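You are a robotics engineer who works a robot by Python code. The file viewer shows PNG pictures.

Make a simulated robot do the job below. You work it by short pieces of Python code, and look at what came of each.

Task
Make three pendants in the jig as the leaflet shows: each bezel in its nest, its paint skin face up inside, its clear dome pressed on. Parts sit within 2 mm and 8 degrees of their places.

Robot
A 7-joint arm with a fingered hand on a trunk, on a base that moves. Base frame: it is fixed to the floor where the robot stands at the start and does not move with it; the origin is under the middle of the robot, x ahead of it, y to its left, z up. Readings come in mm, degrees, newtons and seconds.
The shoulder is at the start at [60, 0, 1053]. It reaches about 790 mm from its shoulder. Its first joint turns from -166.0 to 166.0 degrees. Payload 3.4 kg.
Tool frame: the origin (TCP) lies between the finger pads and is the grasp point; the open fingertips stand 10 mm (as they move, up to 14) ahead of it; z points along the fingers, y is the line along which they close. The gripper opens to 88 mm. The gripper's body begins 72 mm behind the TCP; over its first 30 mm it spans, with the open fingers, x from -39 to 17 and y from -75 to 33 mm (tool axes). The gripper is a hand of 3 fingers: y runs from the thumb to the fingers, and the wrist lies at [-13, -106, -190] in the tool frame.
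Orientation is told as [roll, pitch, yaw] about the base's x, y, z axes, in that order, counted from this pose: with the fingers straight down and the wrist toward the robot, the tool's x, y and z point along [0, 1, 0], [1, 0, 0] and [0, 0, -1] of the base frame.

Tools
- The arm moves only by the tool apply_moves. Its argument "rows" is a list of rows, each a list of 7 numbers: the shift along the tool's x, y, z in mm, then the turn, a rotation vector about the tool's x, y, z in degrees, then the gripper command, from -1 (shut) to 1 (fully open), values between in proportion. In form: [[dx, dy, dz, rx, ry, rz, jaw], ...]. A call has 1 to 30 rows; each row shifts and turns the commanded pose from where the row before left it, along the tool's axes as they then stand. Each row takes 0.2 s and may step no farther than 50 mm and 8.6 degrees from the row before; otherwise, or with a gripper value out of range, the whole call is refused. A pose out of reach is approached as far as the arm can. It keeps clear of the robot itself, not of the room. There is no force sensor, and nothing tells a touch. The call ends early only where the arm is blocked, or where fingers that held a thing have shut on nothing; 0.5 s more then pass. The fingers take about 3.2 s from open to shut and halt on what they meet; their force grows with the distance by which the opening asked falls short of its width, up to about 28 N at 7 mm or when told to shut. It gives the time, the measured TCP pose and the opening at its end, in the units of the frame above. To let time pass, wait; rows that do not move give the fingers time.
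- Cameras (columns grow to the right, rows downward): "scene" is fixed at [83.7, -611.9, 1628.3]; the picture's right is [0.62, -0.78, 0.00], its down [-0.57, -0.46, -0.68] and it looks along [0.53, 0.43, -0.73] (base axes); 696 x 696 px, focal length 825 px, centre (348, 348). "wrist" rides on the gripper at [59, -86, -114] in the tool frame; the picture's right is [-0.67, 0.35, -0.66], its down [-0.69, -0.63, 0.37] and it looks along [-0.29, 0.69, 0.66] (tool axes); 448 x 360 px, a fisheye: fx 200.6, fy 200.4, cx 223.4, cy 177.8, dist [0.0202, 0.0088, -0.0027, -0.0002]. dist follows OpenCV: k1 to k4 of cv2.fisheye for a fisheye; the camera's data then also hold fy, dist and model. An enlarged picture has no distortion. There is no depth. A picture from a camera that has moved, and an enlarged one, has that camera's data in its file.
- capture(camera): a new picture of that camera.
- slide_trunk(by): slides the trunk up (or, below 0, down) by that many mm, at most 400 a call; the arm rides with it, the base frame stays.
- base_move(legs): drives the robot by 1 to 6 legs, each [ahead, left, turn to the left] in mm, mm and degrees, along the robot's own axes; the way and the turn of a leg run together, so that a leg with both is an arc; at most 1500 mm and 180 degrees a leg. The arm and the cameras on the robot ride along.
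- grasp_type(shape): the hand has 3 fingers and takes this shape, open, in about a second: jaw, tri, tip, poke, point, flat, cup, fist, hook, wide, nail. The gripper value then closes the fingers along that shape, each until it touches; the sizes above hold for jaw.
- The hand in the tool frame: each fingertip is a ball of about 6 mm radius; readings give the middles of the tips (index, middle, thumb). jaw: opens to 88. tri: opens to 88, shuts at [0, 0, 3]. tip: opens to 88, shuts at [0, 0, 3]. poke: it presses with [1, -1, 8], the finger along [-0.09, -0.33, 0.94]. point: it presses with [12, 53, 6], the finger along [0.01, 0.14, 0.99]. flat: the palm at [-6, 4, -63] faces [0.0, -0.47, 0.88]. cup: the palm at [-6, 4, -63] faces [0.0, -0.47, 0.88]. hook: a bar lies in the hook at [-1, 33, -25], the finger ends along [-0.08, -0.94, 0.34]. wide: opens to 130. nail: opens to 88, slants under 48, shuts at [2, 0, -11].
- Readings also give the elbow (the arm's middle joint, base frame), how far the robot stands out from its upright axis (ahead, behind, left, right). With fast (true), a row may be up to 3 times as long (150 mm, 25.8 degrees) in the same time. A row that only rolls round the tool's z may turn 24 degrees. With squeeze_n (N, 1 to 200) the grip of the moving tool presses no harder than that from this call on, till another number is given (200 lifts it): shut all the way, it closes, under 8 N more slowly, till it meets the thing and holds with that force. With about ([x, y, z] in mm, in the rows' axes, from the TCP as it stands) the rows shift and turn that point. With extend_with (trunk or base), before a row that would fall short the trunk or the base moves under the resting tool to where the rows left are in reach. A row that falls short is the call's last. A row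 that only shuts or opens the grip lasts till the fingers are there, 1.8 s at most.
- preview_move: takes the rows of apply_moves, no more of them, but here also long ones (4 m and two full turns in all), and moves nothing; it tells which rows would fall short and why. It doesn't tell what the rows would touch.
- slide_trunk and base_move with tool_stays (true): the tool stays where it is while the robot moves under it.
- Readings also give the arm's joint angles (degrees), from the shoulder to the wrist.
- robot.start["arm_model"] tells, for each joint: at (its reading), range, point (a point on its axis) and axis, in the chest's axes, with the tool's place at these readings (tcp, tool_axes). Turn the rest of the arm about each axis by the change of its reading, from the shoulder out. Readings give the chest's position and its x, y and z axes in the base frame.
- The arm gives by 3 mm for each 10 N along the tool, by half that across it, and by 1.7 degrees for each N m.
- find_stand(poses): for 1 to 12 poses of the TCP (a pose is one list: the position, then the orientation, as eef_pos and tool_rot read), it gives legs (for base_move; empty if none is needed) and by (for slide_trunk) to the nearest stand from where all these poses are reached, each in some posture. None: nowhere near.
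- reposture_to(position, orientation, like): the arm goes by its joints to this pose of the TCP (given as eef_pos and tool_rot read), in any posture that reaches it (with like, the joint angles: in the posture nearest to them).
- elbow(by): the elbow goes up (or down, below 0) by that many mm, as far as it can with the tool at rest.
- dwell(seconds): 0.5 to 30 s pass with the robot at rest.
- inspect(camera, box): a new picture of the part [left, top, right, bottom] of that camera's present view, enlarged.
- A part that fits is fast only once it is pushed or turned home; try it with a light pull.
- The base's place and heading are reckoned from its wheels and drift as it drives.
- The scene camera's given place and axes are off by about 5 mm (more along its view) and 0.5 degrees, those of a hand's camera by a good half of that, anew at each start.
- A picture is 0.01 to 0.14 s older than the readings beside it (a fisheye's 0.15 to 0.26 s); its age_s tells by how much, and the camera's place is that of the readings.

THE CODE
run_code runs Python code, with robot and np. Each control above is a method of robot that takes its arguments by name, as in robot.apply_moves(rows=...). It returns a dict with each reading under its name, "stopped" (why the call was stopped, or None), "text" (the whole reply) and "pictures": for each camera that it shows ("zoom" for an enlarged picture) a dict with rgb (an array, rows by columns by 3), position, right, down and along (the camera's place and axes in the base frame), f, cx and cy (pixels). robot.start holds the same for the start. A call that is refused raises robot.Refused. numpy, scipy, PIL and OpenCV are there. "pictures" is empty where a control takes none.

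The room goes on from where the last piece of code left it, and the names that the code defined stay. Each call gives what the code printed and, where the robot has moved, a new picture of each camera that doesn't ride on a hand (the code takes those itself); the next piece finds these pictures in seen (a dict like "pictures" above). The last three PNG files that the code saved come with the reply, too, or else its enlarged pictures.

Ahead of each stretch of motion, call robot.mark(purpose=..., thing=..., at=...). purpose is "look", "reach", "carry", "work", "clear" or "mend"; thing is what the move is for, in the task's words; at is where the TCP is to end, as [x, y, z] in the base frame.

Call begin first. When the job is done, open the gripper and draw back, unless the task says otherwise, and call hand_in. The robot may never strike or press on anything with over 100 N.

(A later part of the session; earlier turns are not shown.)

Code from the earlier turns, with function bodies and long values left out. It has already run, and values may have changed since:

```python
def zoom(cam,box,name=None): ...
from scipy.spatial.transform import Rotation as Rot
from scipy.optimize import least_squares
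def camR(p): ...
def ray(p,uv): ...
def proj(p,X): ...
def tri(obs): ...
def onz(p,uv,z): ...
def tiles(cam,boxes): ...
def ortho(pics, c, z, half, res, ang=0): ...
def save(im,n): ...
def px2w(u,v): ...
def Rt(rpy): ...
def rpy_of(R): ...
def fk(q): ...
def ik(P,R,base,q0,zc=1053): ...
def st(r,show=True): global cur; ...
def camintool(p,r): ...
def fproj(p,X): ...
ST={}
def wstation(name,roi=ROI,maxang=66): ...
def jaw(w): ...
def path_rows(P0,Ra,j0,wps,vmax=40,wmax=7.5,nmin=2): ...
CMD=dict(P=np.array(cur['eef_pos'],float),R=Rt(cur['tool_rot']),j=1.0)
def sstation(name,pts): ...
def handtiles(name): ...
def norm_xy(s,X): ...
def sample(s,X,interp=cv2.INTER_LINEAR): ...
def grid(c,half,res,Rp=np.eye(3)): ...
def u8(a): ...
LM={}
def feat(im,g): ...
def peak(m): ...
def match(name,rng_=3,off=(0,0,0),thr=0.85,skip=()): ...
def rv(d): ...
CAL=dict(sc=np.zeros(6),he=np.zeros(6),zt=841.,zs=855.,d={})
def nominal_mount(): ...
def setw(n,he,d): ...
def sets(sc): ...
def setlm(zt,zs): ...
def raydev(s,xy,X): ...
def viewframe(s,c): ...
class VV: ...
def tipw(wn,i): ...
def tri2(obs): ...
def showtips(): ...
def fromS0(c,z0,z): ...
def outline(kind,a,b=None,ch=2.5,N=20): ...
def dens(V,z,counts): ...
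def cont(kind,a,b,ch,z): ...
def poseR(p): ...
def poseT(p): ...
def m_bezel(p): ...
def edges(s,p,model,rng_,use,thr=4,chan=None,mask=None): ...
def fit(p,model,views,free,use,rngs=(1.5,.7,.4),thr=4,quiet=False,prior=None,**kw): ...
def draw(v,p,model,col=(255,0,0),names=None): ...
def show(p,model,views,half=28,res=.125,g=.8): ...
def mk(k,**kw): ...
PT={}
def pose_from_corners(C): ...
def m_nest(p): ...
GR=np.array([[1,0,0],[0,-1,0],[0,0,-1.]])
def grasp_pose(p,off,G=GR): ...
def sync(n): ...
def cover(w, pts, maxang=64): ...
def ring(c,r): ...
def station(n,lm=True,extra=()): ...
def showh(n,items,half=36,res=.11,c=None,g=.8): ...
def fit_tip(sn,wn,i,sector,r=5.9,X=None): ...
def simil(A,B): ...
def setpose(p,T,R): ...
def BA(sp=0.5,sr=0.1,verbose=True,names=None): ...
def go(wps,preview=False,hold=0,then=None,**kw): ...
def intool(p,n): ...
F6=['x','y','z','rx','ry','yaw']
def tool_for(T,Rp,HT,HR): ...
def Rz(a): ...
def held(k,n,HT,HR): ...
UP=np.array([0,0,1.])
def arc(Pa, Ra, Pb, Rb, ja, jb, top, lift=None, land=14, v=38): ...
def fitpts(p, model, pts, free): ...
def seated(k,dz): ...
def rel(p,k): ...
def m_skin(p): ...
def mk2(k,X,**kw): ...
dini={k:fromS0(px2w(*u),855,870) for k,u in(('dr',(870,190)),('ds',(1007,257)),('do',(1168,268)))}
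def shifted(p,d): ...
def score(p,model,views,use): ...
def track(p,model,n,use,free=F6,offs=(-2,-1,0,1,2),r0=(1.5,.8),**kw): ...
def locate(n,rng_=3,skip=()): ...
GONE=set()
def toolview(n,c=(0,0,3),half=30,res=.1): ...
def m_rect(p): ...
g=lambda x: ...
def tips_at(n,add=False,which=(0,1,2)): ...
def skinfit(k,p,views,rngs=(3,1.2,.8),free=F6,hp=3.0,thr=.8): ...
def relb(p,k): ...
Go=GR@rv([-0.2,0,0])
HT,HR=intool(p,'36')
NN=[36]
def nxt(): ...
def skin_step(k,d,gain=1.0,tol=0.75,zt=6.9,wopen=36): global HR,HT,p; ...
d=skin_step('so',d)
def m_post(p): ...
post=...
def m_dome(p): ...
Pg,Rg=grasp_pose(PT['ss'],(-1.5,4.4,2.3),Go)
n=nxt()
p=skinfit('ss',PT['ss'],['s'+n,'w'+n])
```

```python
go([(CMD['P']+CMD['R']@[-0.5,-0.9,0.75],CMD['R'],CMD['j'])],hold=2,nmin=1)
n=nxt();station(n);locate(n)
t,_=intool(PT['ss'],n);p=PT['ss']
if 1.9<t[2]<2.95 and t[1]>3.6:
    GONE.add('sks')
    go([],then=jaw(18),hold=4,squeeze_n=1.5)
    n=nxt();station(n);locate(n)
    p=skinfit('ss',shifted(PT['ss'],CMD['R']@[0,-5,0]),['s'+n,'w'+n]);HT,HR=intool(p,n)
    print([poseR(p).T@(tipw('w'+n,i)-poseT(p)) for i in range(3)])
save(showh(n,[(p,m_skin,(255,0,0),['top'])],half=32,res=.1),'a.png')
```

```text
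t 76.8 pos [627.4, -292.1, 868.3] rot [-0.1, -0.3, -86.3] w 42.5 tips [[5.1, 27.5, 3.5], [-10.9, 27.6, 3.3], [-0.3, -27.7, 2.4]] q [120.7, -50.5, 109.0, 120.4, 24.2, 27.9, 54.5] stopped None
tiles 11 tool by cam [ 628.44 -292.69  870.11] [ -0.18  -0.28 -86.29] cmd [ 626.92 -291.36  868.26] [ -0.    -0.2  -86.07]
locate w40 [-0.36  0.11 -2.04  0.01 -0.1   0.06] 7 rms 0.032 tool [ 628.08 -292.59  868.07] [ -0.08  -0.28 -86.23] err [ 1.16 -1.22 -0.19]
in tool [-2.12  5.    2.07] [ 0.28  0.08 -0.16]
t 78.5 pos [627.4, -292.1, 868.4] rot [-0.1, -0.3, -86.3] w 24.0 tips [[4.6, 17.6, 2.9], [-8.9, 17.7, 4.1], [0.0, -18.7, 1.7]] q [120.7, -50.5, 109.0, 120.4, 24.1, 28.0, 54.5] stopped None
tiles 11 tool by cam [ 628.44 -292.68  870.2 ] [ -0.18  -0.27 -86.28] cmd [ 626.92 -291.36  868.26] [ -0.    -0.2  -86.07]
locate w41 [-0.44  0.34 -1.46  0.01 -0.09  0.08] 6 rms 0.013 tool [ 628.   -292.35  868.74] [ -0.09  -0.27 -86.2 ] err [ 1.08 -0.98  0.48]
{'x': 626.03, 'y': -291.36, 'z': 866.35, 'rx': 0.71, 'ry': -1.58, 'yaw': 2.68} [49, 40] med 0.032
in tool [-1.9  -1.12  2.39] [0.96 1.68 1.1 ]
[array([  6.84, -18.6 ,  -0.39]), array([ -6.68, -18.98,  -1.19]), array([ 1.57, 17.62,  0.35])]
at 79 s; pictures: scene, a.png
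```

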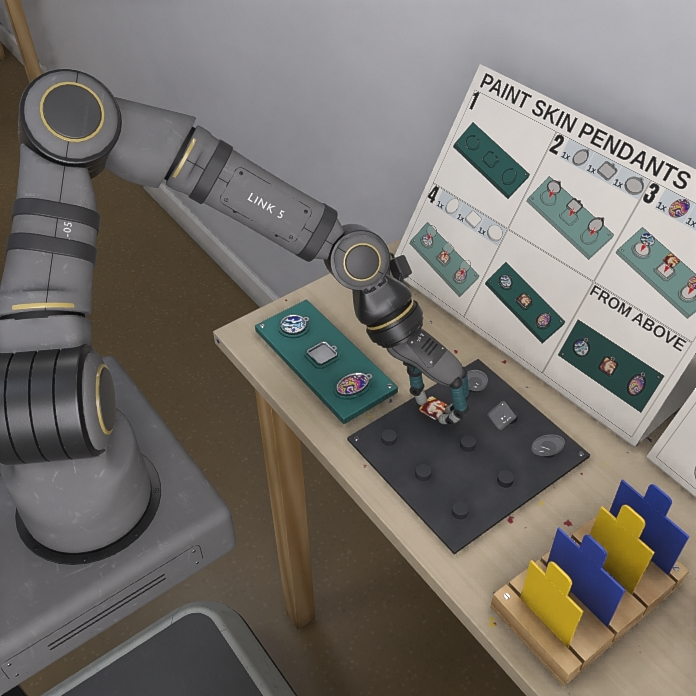

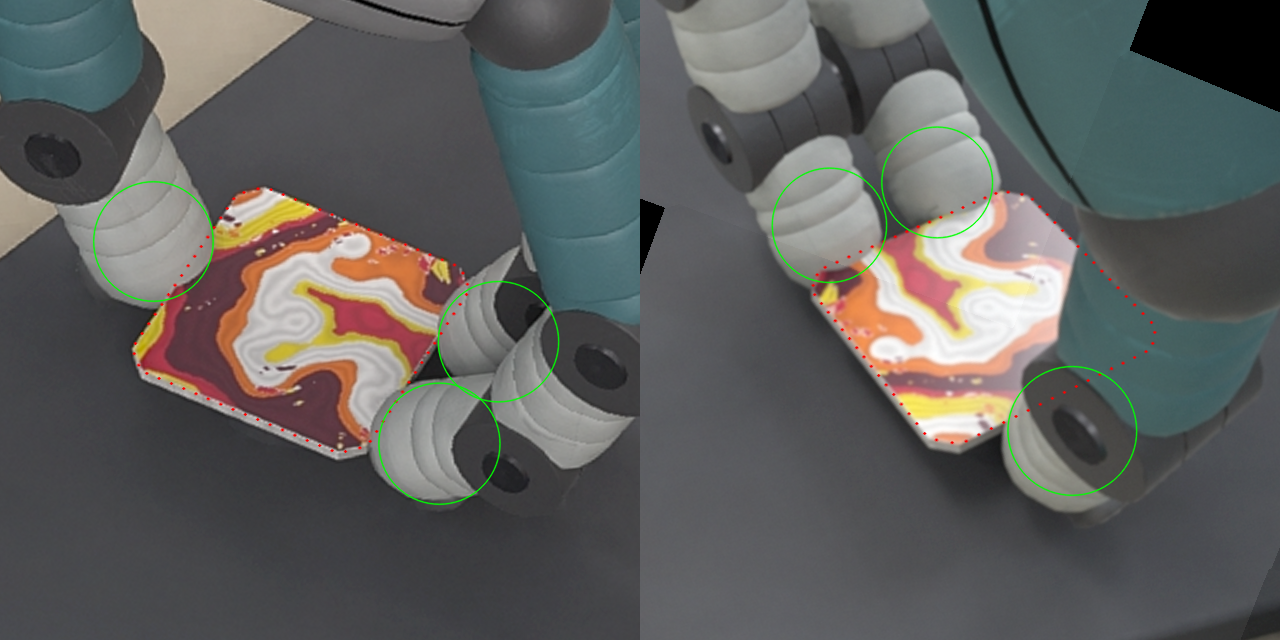

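```python
sync('w'+n)
Pn,Rn=tool_for(poseT(PT['bs'])+UP*10.5,Rz(PT['bs']['yaw']),HT,HR)
robot.mark(purpose='carry',thing='square paint skin',at=list(map(float,Pn-UP*3.5)))
go(arc(CMD['P'],CMD['R'],Pn+[0.7,-1.6,0.3],Rn,CMD['j'],CMD['j'],900,lift=UP*14,land=9,v=32),hold=4)
n=nxt();station(n,extra=[poseT(PT['bs'])]);locate(n)
p=skinfit('ss',held('ss',n,HT,HR),['s'+n,'w'+n]);HT,HR=intool(p,n);d=relb(p,'ss')
save(showh(n,[(p,m_skin,(255,0,0),['top']),(PT['bs'],m_bezel,(255,255,0),['rim','loop'])],half=34,res=.1),'a.png')
```

```text
t 81.2 pos [612.5, -128.2, 880.4] rot [-1.6, -0.8, -102.2] w 24.0 tips [[4.6, 17.6, 2.9], [-8.9, 17.7, 4.1], [0.0, -18.7, 1.7]] q [91.6, -61.7, 101.3, 116.7, 27.0, 60.4, 84.7] stopped None
tiles 10 tool by cam [ 610.53 -129.81  881.06] [  -1.67   -0.74 -102.11] cmd [ 612.66 -131.35  880.57] [  -1.69   -0.95 -102.16]
locate w42 [ 1.    0.89 -0.75 -0.05 -0.03 -0.05] 10 rms 0.04 tool [ 611.54 -128.92  880.31] [  -1.63   -0.78 -102.16] err [-1.13  2.43 -0.26]
{'x': 609.94, 'y': -127.39, 'z': 877.82, 'rx': 0.02, 'ry': -1.7, 'yaw': -13.46} [42, 32] med 0.026
in tool [-1.81 -1.19  2.52] [0.8  3.32 1.3 ]
rel bezel (world) [-0.33  0.88 10.41] rx,ry,dyaw 0.02 -1.7 -0.18
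at 81 s; pictures: scene, a.png
```

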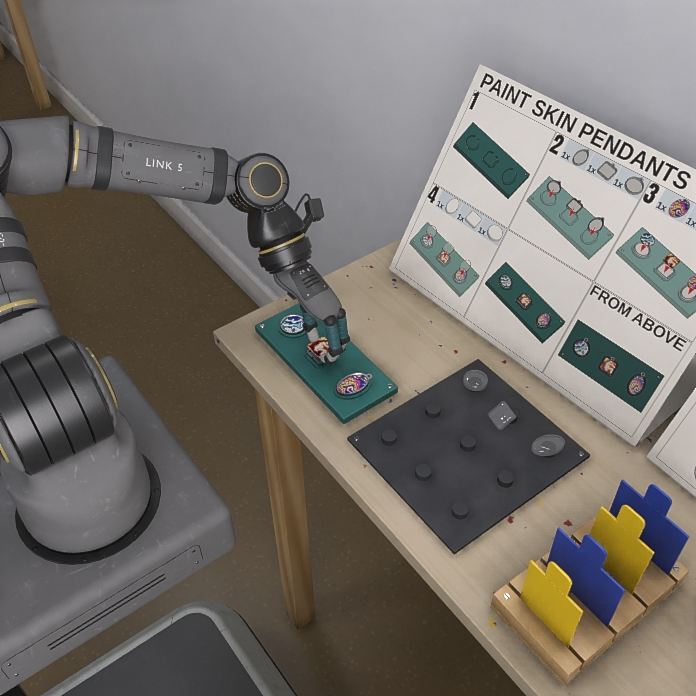

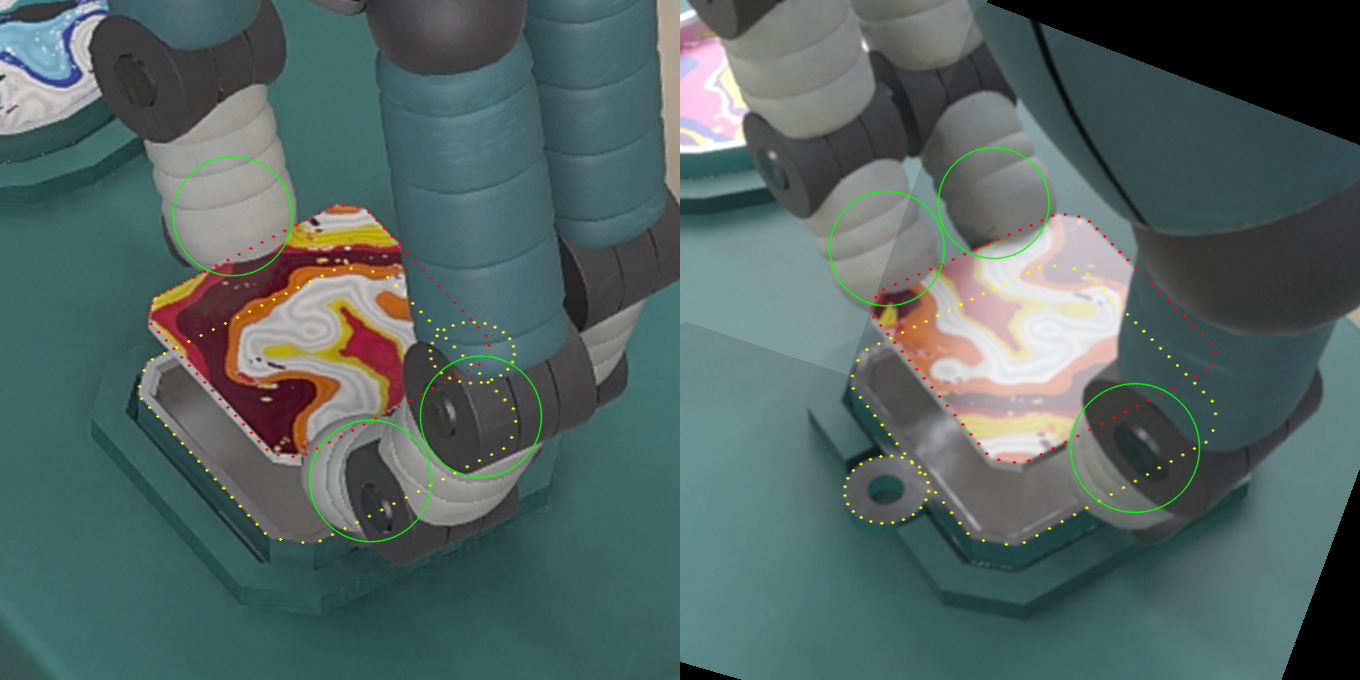

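```python
d=skin_step('ss',d,zt=6.6,wopen=38)
```

```text
t 82.3 pos [610.9, -129.3, 877.1] rot [-1.6, -0.8, -102.2] w 24.0 tips [[4.6, 17.6, 2.9], [-8.9, 17.7, 4.1], [0.0, -18.7, 1.7]] q [92.0, -61.9, 101.8, 116.9, 27.4, 59.8, 84.7] stopped None
tiles 9 tool by cam [ 610.53 -132.9   877.6 ] [  -1.65   -0.71 -102.16] cmd [ 613.   -132.23  876.76] [  -1.69   -0.95 -102.16]
locate w43 [ 0.19  1.8  -0.25 -0.05 -0.01 -0.02] 0 rms None tool [ 610.71 -131.1   877.35] [  -1.62   -0.76 -102.18] err [-2.28  1.13  0.59]
{'x': 609.13, 'y': -129.44, 'z': 875.06, 'rx': -0.05, 'ry': -1.71, 'yaw': -13.49} [42, 32] med 0.028
in tool [-1.83 -1.32  2.33] [0.7  3.32 1.31]
rel bezel (world) [-1.14 -1.17  7.64] rx,ry,dyaw -0.05 -1.71 -0.2
at 82 s; pictures: scene, a.png
```

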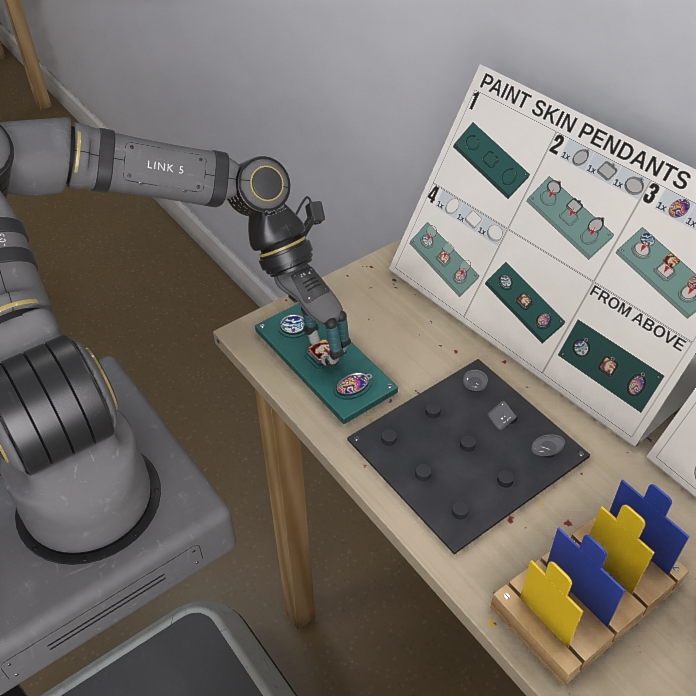

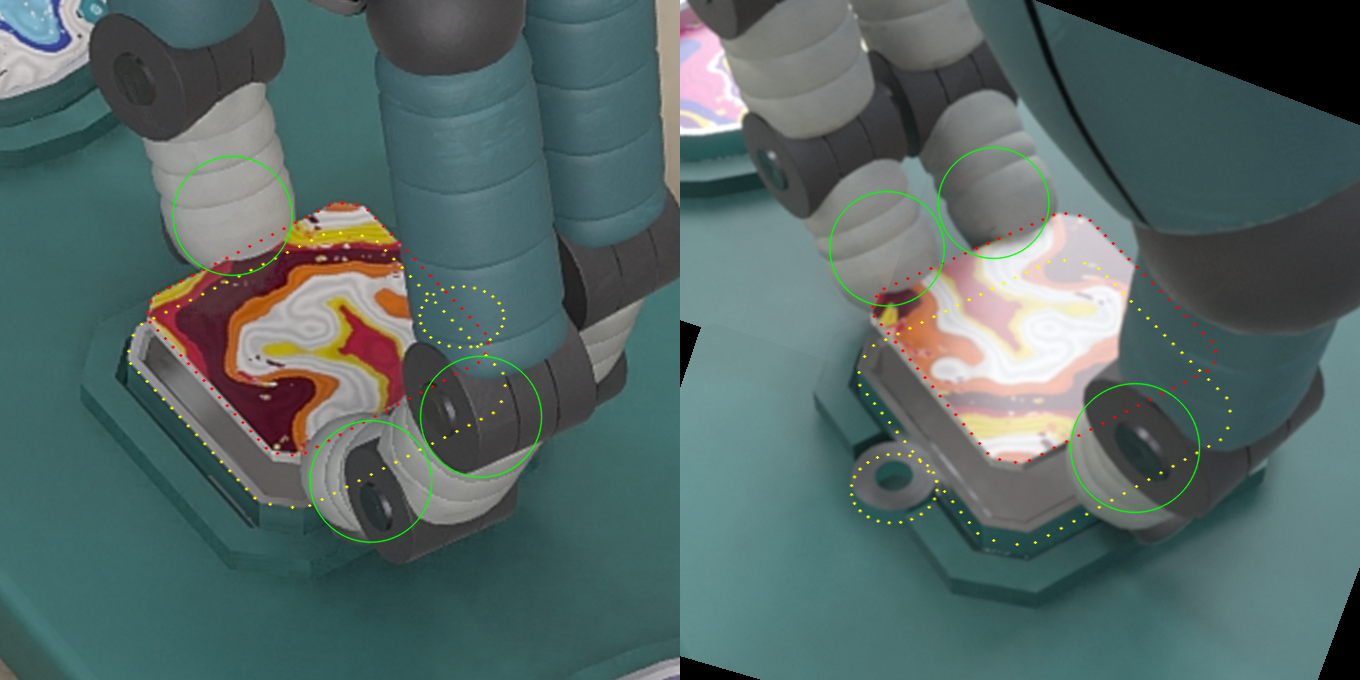

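```python
def locate(n,skip=()):
    wn='w'+n;s=ST[wn];d=np.r_[(np.array(s['read']['eef_pos'])-s['Pt0'])/2,0,0,0];setw(wn,CAL['he'],d)
    for rg in(6,2,1.2):
        o=match(wn,rg,skip=tuple(skip)+tuple(GONE))
        def f(d):
            setw(wn,CAL['he'],d);res=[d[:3]/1.5,d[3:]/.2,(s['Pt']-s['read']['eef_pos'])/1.5,np.degrees(Rot.from_matrix(s['Rt']@Rt(s['read']['tool_rot']).T).as_rotvec())/.2]
            for k,v in o.items():
                e,dist=raydev(s,v[0],LM[k]['X']);e=e/(.04+dist*1.5e-4);res.append(e/(1+e@e/9)**.25)
            return np.concatenate(res)
        d=least_squares(f,d).x;f(d);CAL['d'][wn]=d
    print('locate',wn,d,len(o),'rms',np.sqrt(np.mean([np.sum(raydev(s,v[0],LM[k]['X'])[0]**2) for k,v in o.items()])).round(3) if o else None,'tool',s['Pt'],rpy_of(s['Rt']),'err',s['Pt']-CMD['P'])
    s['nlm']=len(o)
locate(n:=str(NN[0]))
p=skinfit('ss',held('ss',n,HT,HR),['s'+n,'w'+n]);HT,HR=intool(p,n);d=relb(p,'ss')
save(showh(n,[(p,m_skin,(255,0,0),['top']),(PT['bs'],m_bezel,(255,255,0),['rim','loop'])],half=34,res=.1),'a.png')
```

```text
locate w43 [ 0.93  2.58 -0.75 -0.01  0.02  0.03] 9 rms 0.033 tool [ 611.46 -130.33  876.85] [  -1.67   -0.72 -102.13] err [-1.54  1.9   0.08]
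{'x': 609.69, 'y': -128.89, 'z': 874.23, 'rx': -0.07, 'ry': -1.65, 'yaw': -13.47} [42, 32] med 0.035
in tool [-1.96 -1.06  2.66] [0.65 3.31 1.34]
rel bezel (world) [-0.59 -0.62  6.82] rx,ry,dyaw -0.07 -1.65 -0.19
at 82 s; pictures: a.png
```

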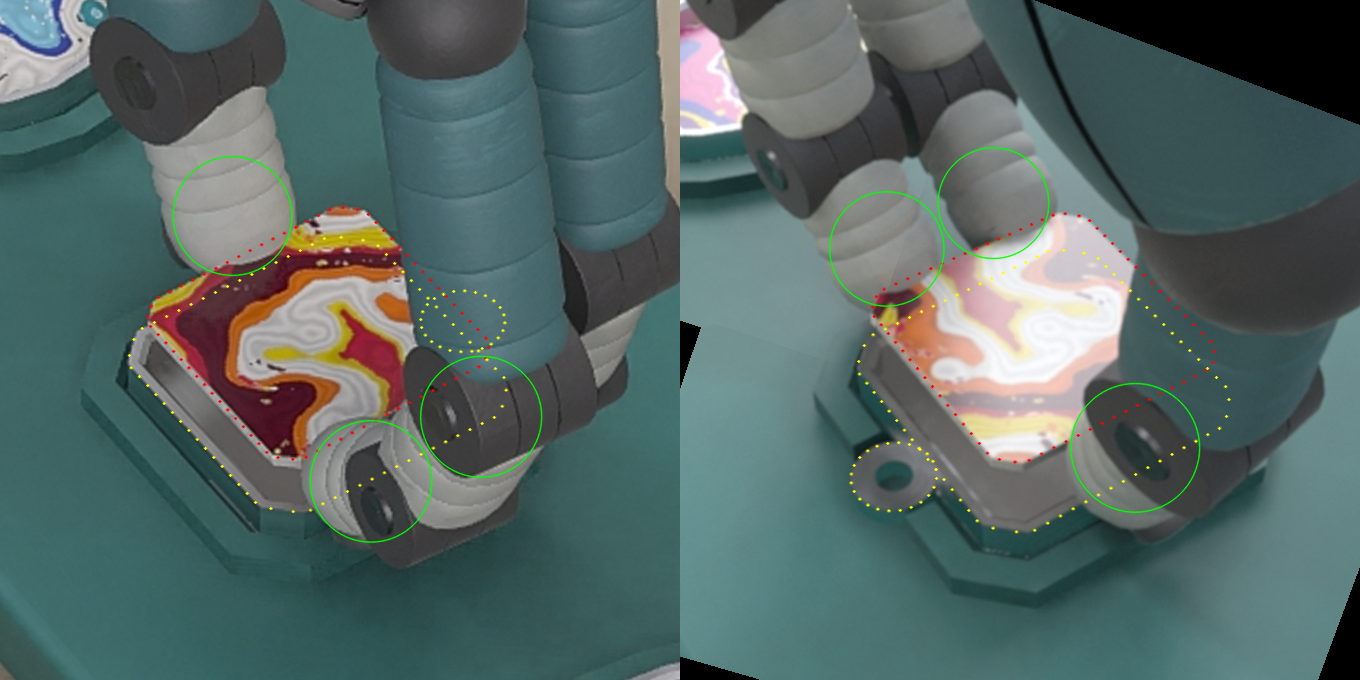

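```python
d=skin_step('ss',d,gain=0.8,zt=6.6,wopen=38)
```

```text
t 83.4 pos [612.3, -132.2, 875.0] rot [-1.6, -0.8, -102.2] w 24.0 tips [[4.6, 17.6, 2.9], [-8.9, 17.7, 4.1], [0.0, -18.7, 1.7]] q [92.3, -62.1, 102.1, 116.6, 27.5, 59.7, 84.7] stopped None
tiles 9 tool by cam [ 613.33 -132.11  876.26] [  -1.6    -0.78 -102.12] cmd [ 613.46 -131.73  876.58] [  -1.69   -0.95 -102.16]
locate w44 [-0.75  1.31 -0.79  0.05  0.06 -0.02] 9 rms 0.035 tool [ 612.58 -130.8   875.47] [  -1.67   -0.74 -102.14] err [-0.89  0.93 -1.12]
{'x': 610.92, 'y': -129.32, 'z': 872.94, 'rx': -0.02, 'ry': -1.68, 'yaw': -13.48} [42, 32] med 0.04
in tool [-1.86 -1.13  2.57] [0.72 3.33 1.34]
rel bezel (world) [ 0.65 -1.05  5.53] rx,ry,dyaw -0.02 -1.68 -0.2
at 83 s; pictures: scene, a.png
```

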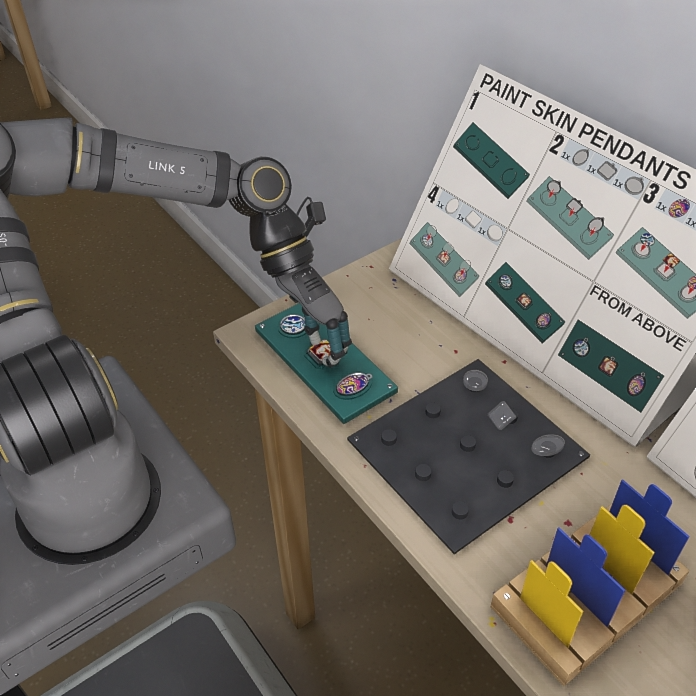

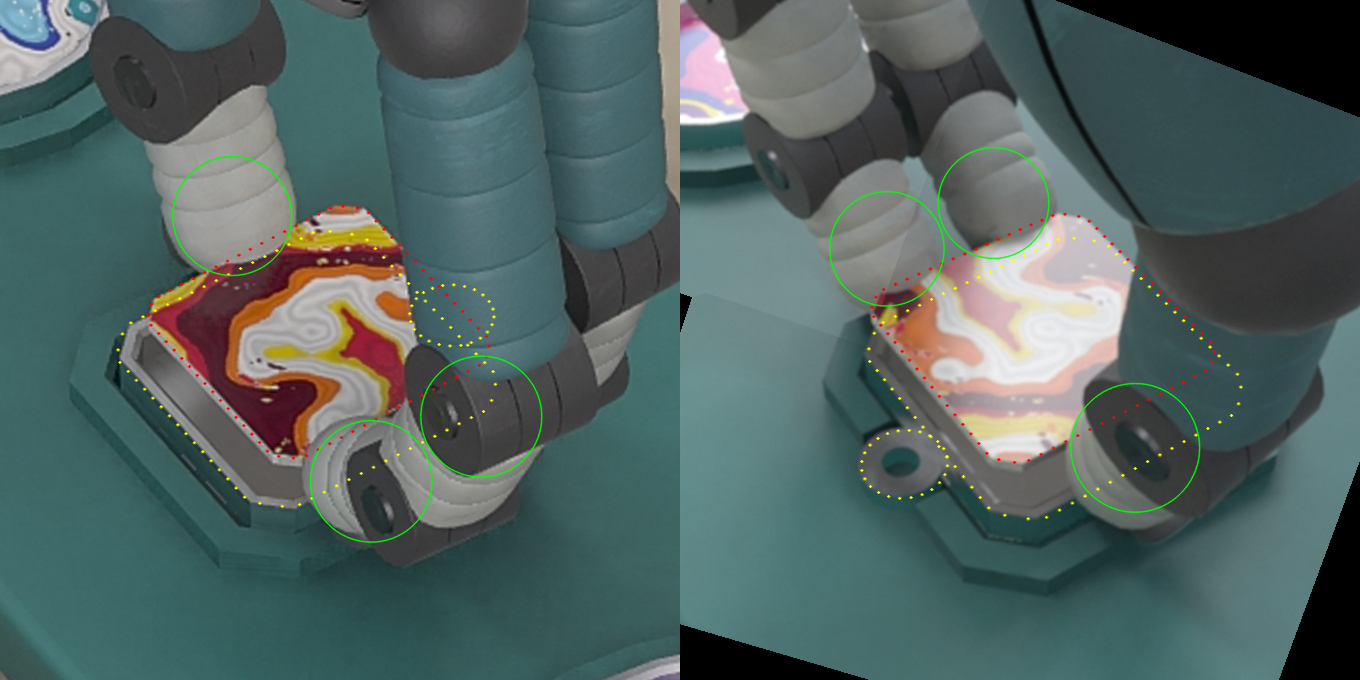

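```python
n=str(NN[0])
PT['bs']=fit(PT['bs'],m_bezel,['s'+n,'w'+n],['x','y','yaw'],['rim','loop'],(.6,.4))
d=skin_step('ss',np.array([0.3,-0.55,6.1]),gain=1,zt=6.6,wopen=38)
```

```text
{'x': 610.35, 'y': -128.6, 'yaw': -13.73} [33, 32] med 0.043
t 84.5 pos [611.2, -129.8, 874.8] rot [-1.6, -0.8, -102.2] w 24.0 tips [[4.6, 17.6, 2.9], [-8.9, 17.7, 4.1], [0.0, -18.7, 1.7]] q [92.0, -62.0, 102.0, 116.9, 27.5, 59.7, 84.8] stopped None
tiles 9 tool by cam [ 611.28 -130.9   875.9 ] [  -1.63   -0.65 -102.17] cmd [ 613.16 -131.18  877.08] [  -1.69   -0.95 -102.16]
locate w45 [ 0.33  1.23  0.06 -0.09  0.02  0.03] 9 rms 0.031 tool [ 611.61 -129.67  875.96] [  -1.63   -0.75 -102.14] err [-1.56  1.52 -1.13]
{'x': 609.88, 'y': -128.2, 'z': 873.32, 'rx': -0.02, 'ry': -1.72, 'yaw': -13.47} [42, 32] med 0.036
in tool [-1.93 -1.1   2.68] [0.73 3.34 1.34]
rel bezel (world) [-0.48  0.4   5.91] rx,ry,dyaw -0.02 -1.72 0.25
t 86.5 pos [611.2, -129.9, 874.8] rot [-1.6, -0.8, -102.2] w 36.8 tips [[5.2, 23.3, 2.8], [-10.6, 25.3, 3.3], [-0.6, -26.2, 2.0]] q [92.0, -62.0, 102.0, 116.9, 27.5, 59.7, 84.8] stopped None
tiles 9 tool by cam [ 611.25 -130.9   875.82] [  -1.64   -0.66 -102.17] cmd [ 613.16 -131.18  877.08] [  -1.69   -0.95 -102.16]
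locate w46 [ 0.24  1.21  0.04 -0.09  0.03  0.02] 9 rms 0.031 tool [ 611.49 -129.69  875.86] [  -1.65   -0.75 -102.15] err [-1.68  1.49 -1.22]
{'x': 611.2, 'y': -128.99, 'z': 866.61, 'rx': 0.11, 'ry': -9.25, 'yaw': -15.67} [43, 43] med 0.04
rel bezel (world) [ 0.85 -0.39 -0.8 ] rx,ry,dyaw 0.11 -9.25 -1.94
RELEASED
at 87 s; pictures: scene, a.png
```

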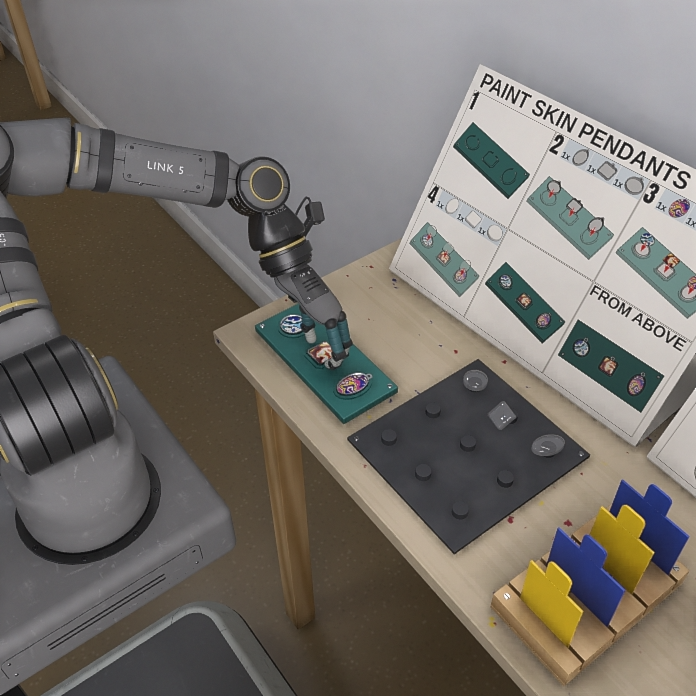

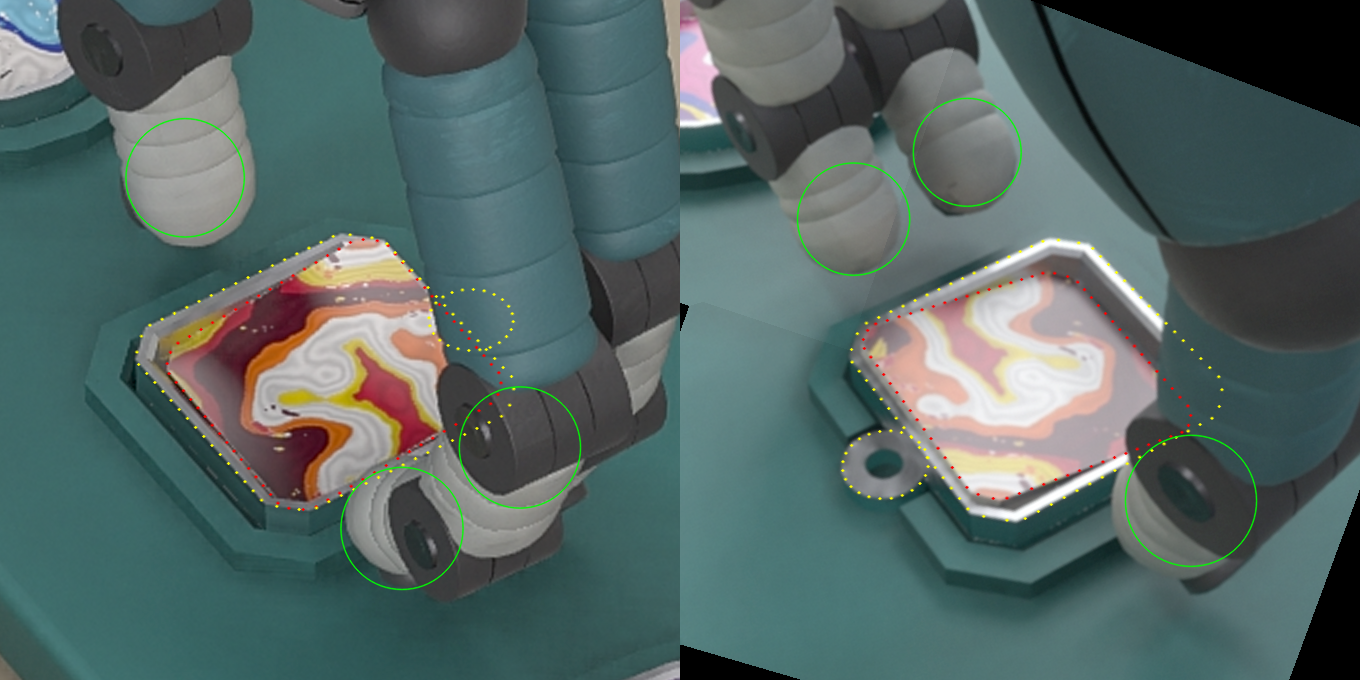

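```python
PS=p
ims=[]
for n_ in('22','33','39'):
    o,_=tips_at(n_,which=(2,));w=ST['w'+n_];row=[]
    for k in'sw':
        v=VV(ST[k+n_],o[2],11,.05).gain(.5)
        a=np.radians(26);ax=np.array([0,np.sin(a),np.cos(a)]);bk=np.array([0,-np.cos(a),np.sin(a)])
        for b in(5.6,6.8):
            Q=np.array([x*np.array([1,0,0])+s*ax+b*bk for x,s in[(-4.5,-3),(4.5,-3),(4.5,4.5),(-4.5,4.5)]])
            v.poly(o[2]+Q@w['Rt'].T)
        row.append(v.im)
    ims.append(np.vstack(row))
save(np.hstack(ims),'a.png')
```

```text
22 tip 2 [ 589.12 -385.57  866.94] tool [ -0.17 -28.32   2.3 ] read [-0.5, -28.2, 1.4] [0.04 0.04]
33 tip 2 [ 600.76 -329.1   864.37] tool [  0.29 -24.43   3.12] read [-0.4, -23.3, 3.5] [0.04 0.04]
39 tip 2 [ 626.64 -265.48  865.91] tool [  0.38 -28.38   3.22] read [-0.3, -27.7, 2.4] [0.06 0.06]
at 87 s; pictures: a.png
```

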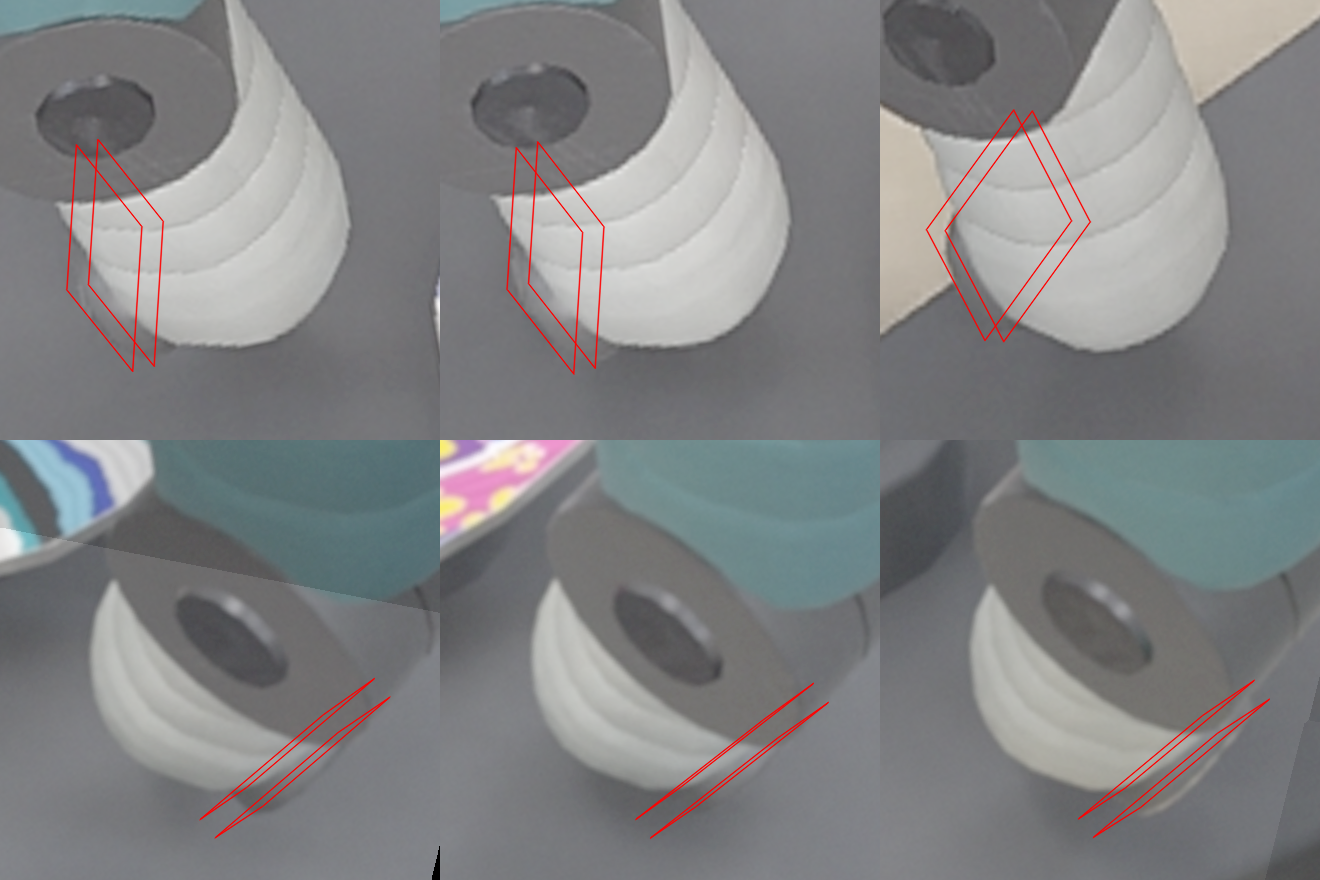

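```python
sync('w46')
b=PT['bs'];Rb=Rz(b['yaw']);Rm=Rb@GR
P1=poseT(b)+Rb@[22,-16.7,10.7]
robot.mark(purpose='mend',thing='square paint skin',at=list(map(float,poseT(b)+Rb@[14.5,-16.7,10.7])))
go([(CMD['P']+Rb@[3,0,6],Rm,jaw(36),8),(P1+Rb@[0,3,5],Rm,jaw(25),12),(P1,Rm,jaw(25),6)],hold=3)
n=nxt();station(n,extra=[poseT(b)]);locate(n)
o,im=tips_at(n,which=(2,));print(Rb.T@(o[2]-poseT(b)),Rb.T@(tipw('w'+n,2)-poseT(b)))
p=skinfit('ss',PS,['s'+n,'w'+n]);relb(p,'ss')
save(showh(n,[(p,m_skin,(255,0,0),['top']),(b,m_bezel,(255,255,0),['rim','loop'])],half=34,res=.1,c=poseT(b)+Rb@[8,0,3]),'a.png')
```

```text
t 88.5 pos [628.0, -150.7, 878.0] rot [0.0, -0.1, -103.7] w 26.0 tips [[5.0, 17.0, 2.7], [-9.4, 18.2, 2.3], [0.8, -18.8, 3.7]] q [97.1, -62.3, 102.3, 114.5, 28.2, 58.2, 83.8] stopped None
tiles 11 tool by cam [ 628.68 -151.91  878.34] [  -0.03   -0.2  -103.67] cmd [ 627.76 -150.04  878.11] [   0.      0.   -103.73]
locate w47 [-1.26  1.35 -0.9   0.05 -0.05  0.08] 9 rms 0.029 tool [ 627.42 -150.56  877.43] [   0.     -0.15 -103.59] err [-0.34 -0.51 -0.68]
47 tip 2 [ 632.34 -132.07  874.94] tool [  0.44 -19.13   2.44] read [0.8, -18.8, 3.7] [0.43 0.43]
[22.18  1.85  7.53] [22.54  1.51  6.27]
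{'x': 611.18, 'y': -128.98, 'z': 866.63, 'rx': 0.01, 'ry': -9.09, 'yaw': -15.56} [48, 15] med 0.037
rel bezel (world) [ 0.82 -0.38 -0.79] rx,ry,dyaw 0.01 -9.09 -1.84
at 89 s; pictures: scene, a.png
```

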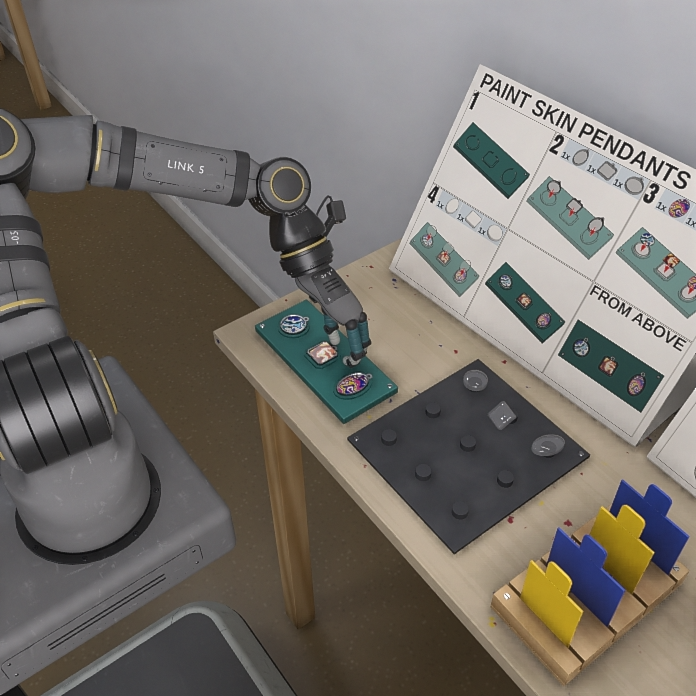

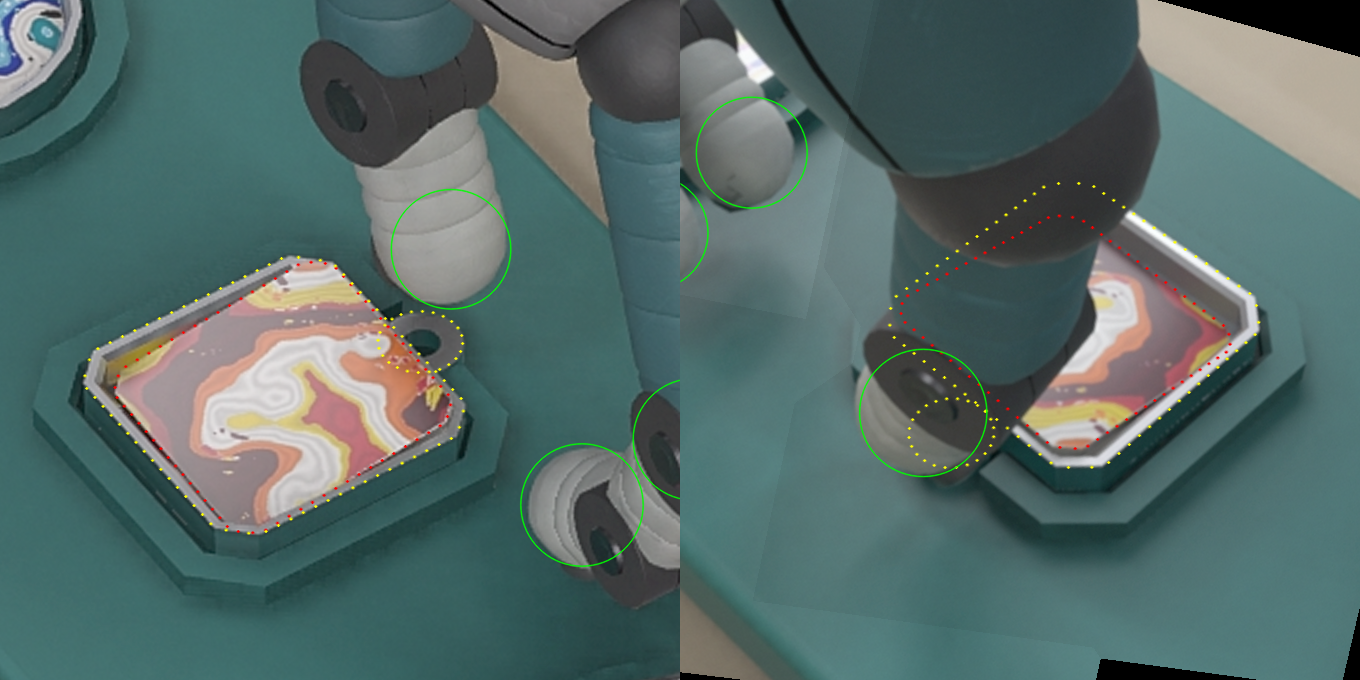

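```python
go([(CMD['P']+Rb@[-2,0,0.45],CMD['R'],CMD['j'],3),(CMD['P']+Rb@[-7.5,0,0.45],CMD['R'],CMD['j'],2.5)],hold=3)
n=nxt();station(n,extra=[poseT(b)]);locate(n)
p=skinfit('ss',dict(PS,z=865.5,ry=-4),['s'+n,'w'+n],rngs=(3,2,1.2,.8));
PT['bs']=fit(PT['bs'],m_bezel,['s'+n,'w'+n],['x','y','z','yaw'],['rim','loop'],(.9,.6,.4));rel(PT['bs'],'bs');relb(p,'ss')
save(showh(n,[(p,m_skin,(255,0,0),['top']),(PT['bs'],m_bezel,(255,255,0),['rim','loop'])],half=34,res=.1,c=poseT(b)+Rb@[8,0,3]),'a.png')
```

```text
t 90.0 pos [619.8, -149.1, 879.4] rot [0.0, -0.1, -103.7] w 25.9 tips [[5.0, 17.0, 2.7], [-9.4, 18.2, 2.3], [0.8, -18.8, 3.7]] q [95.4, -61.8, 101.5, 116.2, 28.1, 58.0, 83.8] stopped None
tiles 10 tool by cam [ 620.03 -150.77  881.14] [  -0.03   -0.2  -103.62] cmd [ 620.48 -148.26  878.56] [   0.      0.   -103.73]
locate w48 [ 0.45  1.88 -2.13  0.04 -0.09  0.02] 9 rms 0.052 tool [ 620.48 -148.89  879.01] [   0.04   -0.15 -103.6 ] err [ 0.   -0.62  0.45]
{'x': 610.41, 'y': -128.62, 'z': 864.59, 'rx': -0.23, 'ry': -0.09, 'yaw': -14.63} [49, 11] med 0.036
{'x': 610.34, 'y': -128.67, 'z': 867.45, 'yaw': -14.07} [72, 58] med 0.027
rel nest [ 0.11 -0.49  2.96] rx,ry,dyaw 0 0 -0.01
rel bezel (world) [ 0.07  0.05 -2.86] rx,ry,dyaw -0.23 -0.09 -0.56
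at 90 s; pictures: scene, a.png
```

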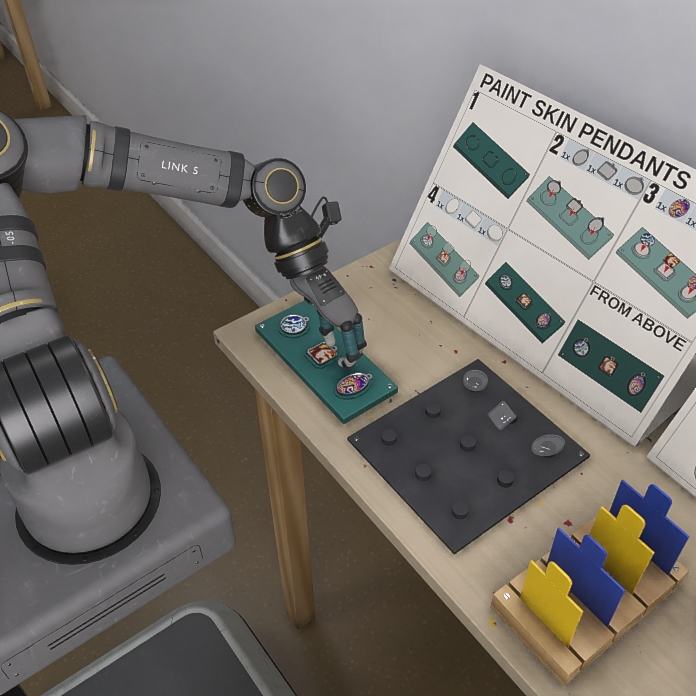

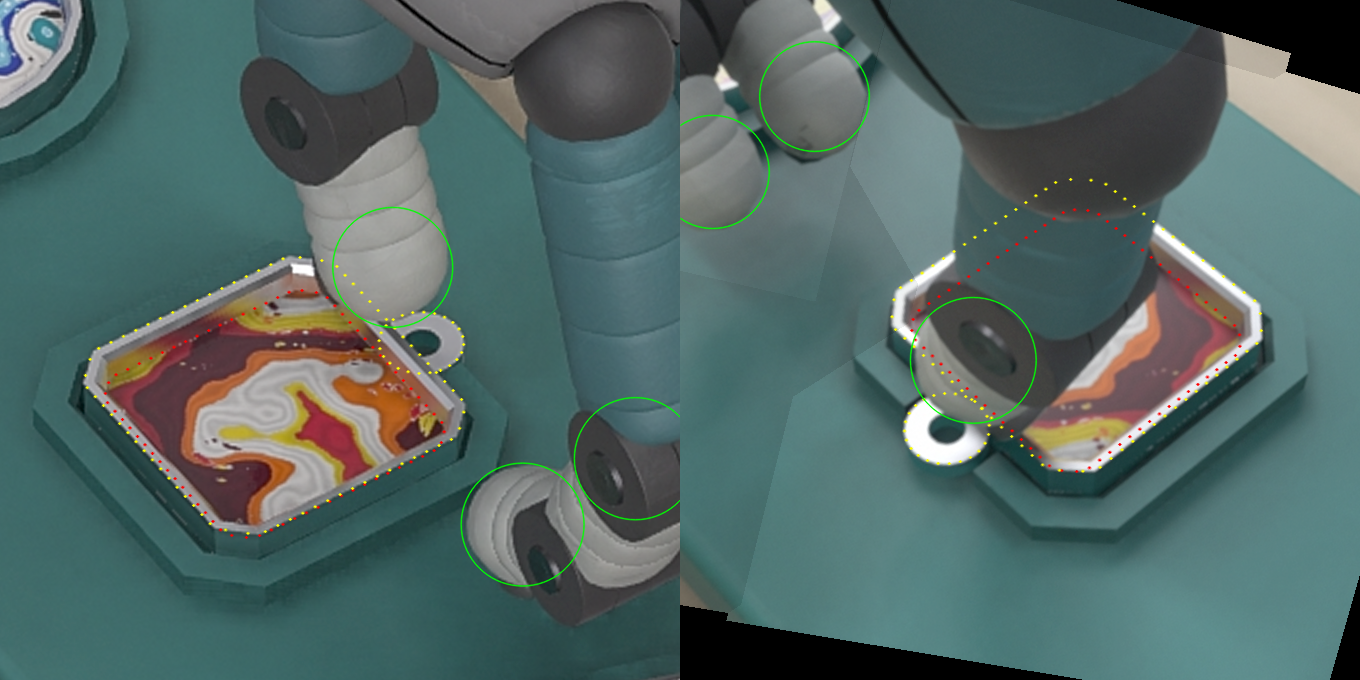

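```python
PT['ss']=p
for v in('w3','w2','S0','w1','w4','w7','w18','w14','w26'):
    dv=ST[v]['P']-poseT(PT['dr']);e=np.degrees(np.arcsin(dv[2]/np.linalg.norm(dv)))
    try: q=fit(dict(PT['dr'],a=14.9,z=864.85),m_dome,[v],['h'],{'top':0},(1.5,.8),thr=2,quiet=True,mask=lambda s,P:((P-poseT(PT['dr']))[:,:2]@dv[:2])/np.linalg.norm(dv[:2])<-12);print(v,round(e,1),round(q['h'],2))
    except Exception as ex: print(v,'none')
va,vb,vc=[VV(ST[n],dini['ds']-[0,0,4],24,.12) for n in('S0','w2','w7')]
C=[tri2([(ST['S0'],va.xy(*a)),(ST['w2'],vb.xy(*b_)),(ST['w7'],vc.xy(*c))]) for a,b_,c in[((178,46),(66,112),(58,192)),((326,170),(260,82),(160,85)),((203,322),(293,278),(306,215)),((57,198),(95,312),(210,336))]]
print(C)
q=dict(pose_from_corners([c[0] for c in C]),k='s',a=12.9,ch=2,h=6);q=shifted(q,-3*poseR(q)[:,2])
PT['ds']=fit(q,m_dome,['S0','w1','w2','w3','w4','w7','w15'],F6+['a','h'],['top','bot'],(2,1.2,.8,.5),thr=2)
B=m_dome(PT['ds'])[1]['P']@poseR(PT['ds']).T+poseT(PT['ds']);print('lowest',B[:,2].min(),poseR(PT['ds']))
post2=fit(dict(x=678,y=-367.4,z=864.85,yaw=0,a=8.8,h=9.3),m_post,['S0','w2','w3','w4','w7','w15'],['x','y'],['top','bot'],(1.2,.7,.4),thr=2)
save(np.vstack([show(PT['ds'],m_dome,['S0','w2','w7','w15'],half=24,res=.12),np.hstack([VV(ST[n],poseT(PT['dr'])+UP*4,24,.12).gain(.6).im for n in('w7','w18','w14','w39')])]),'a.png')
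```

```text
w3 49.9 6.31
w2 49.9 6.4
S0 48.2 6.21
w1 40.1 6.81
w4 38.8 6.63
w7 35.9 6.54
w18 29.2 6.71
w14 22.1 7.2
w26 20.7 7.19
[(array([ 681.46, -354.36,  872.86]), array([0.9 , 1.16, 0.74])), (array([ 669.68, -377.16,  873.98]), array([0.65, 0.91, 0.59])), (array([ 652.35, -368.37,  860.11]), array([0.77, 0.99, 0.67])), (array([ 664.57, -345.45,  858.31]), array([0.75, 1.  , 0.62]))]
{'x': 668.88, 'y': -362.05, 'z': 863.58, 'rx': -0.26, 'ry': -35.85, 'yaw': -25.84, 'a': 12.88, 'h': 6.43} [56, 53, 35, 67, 52, 52, 71] med 0.053
lowest 856.0006527562845 [[ 0.73  0.44 -0.53]
 [-0.35  0.9   0.26]
 [ 0.59 -0.    0.81]]
{'x': 677.73, 'y': -367.37} [57, 29, 31, 27, 43, 48] med 0.125
at 90 s; pictures: a.png
```

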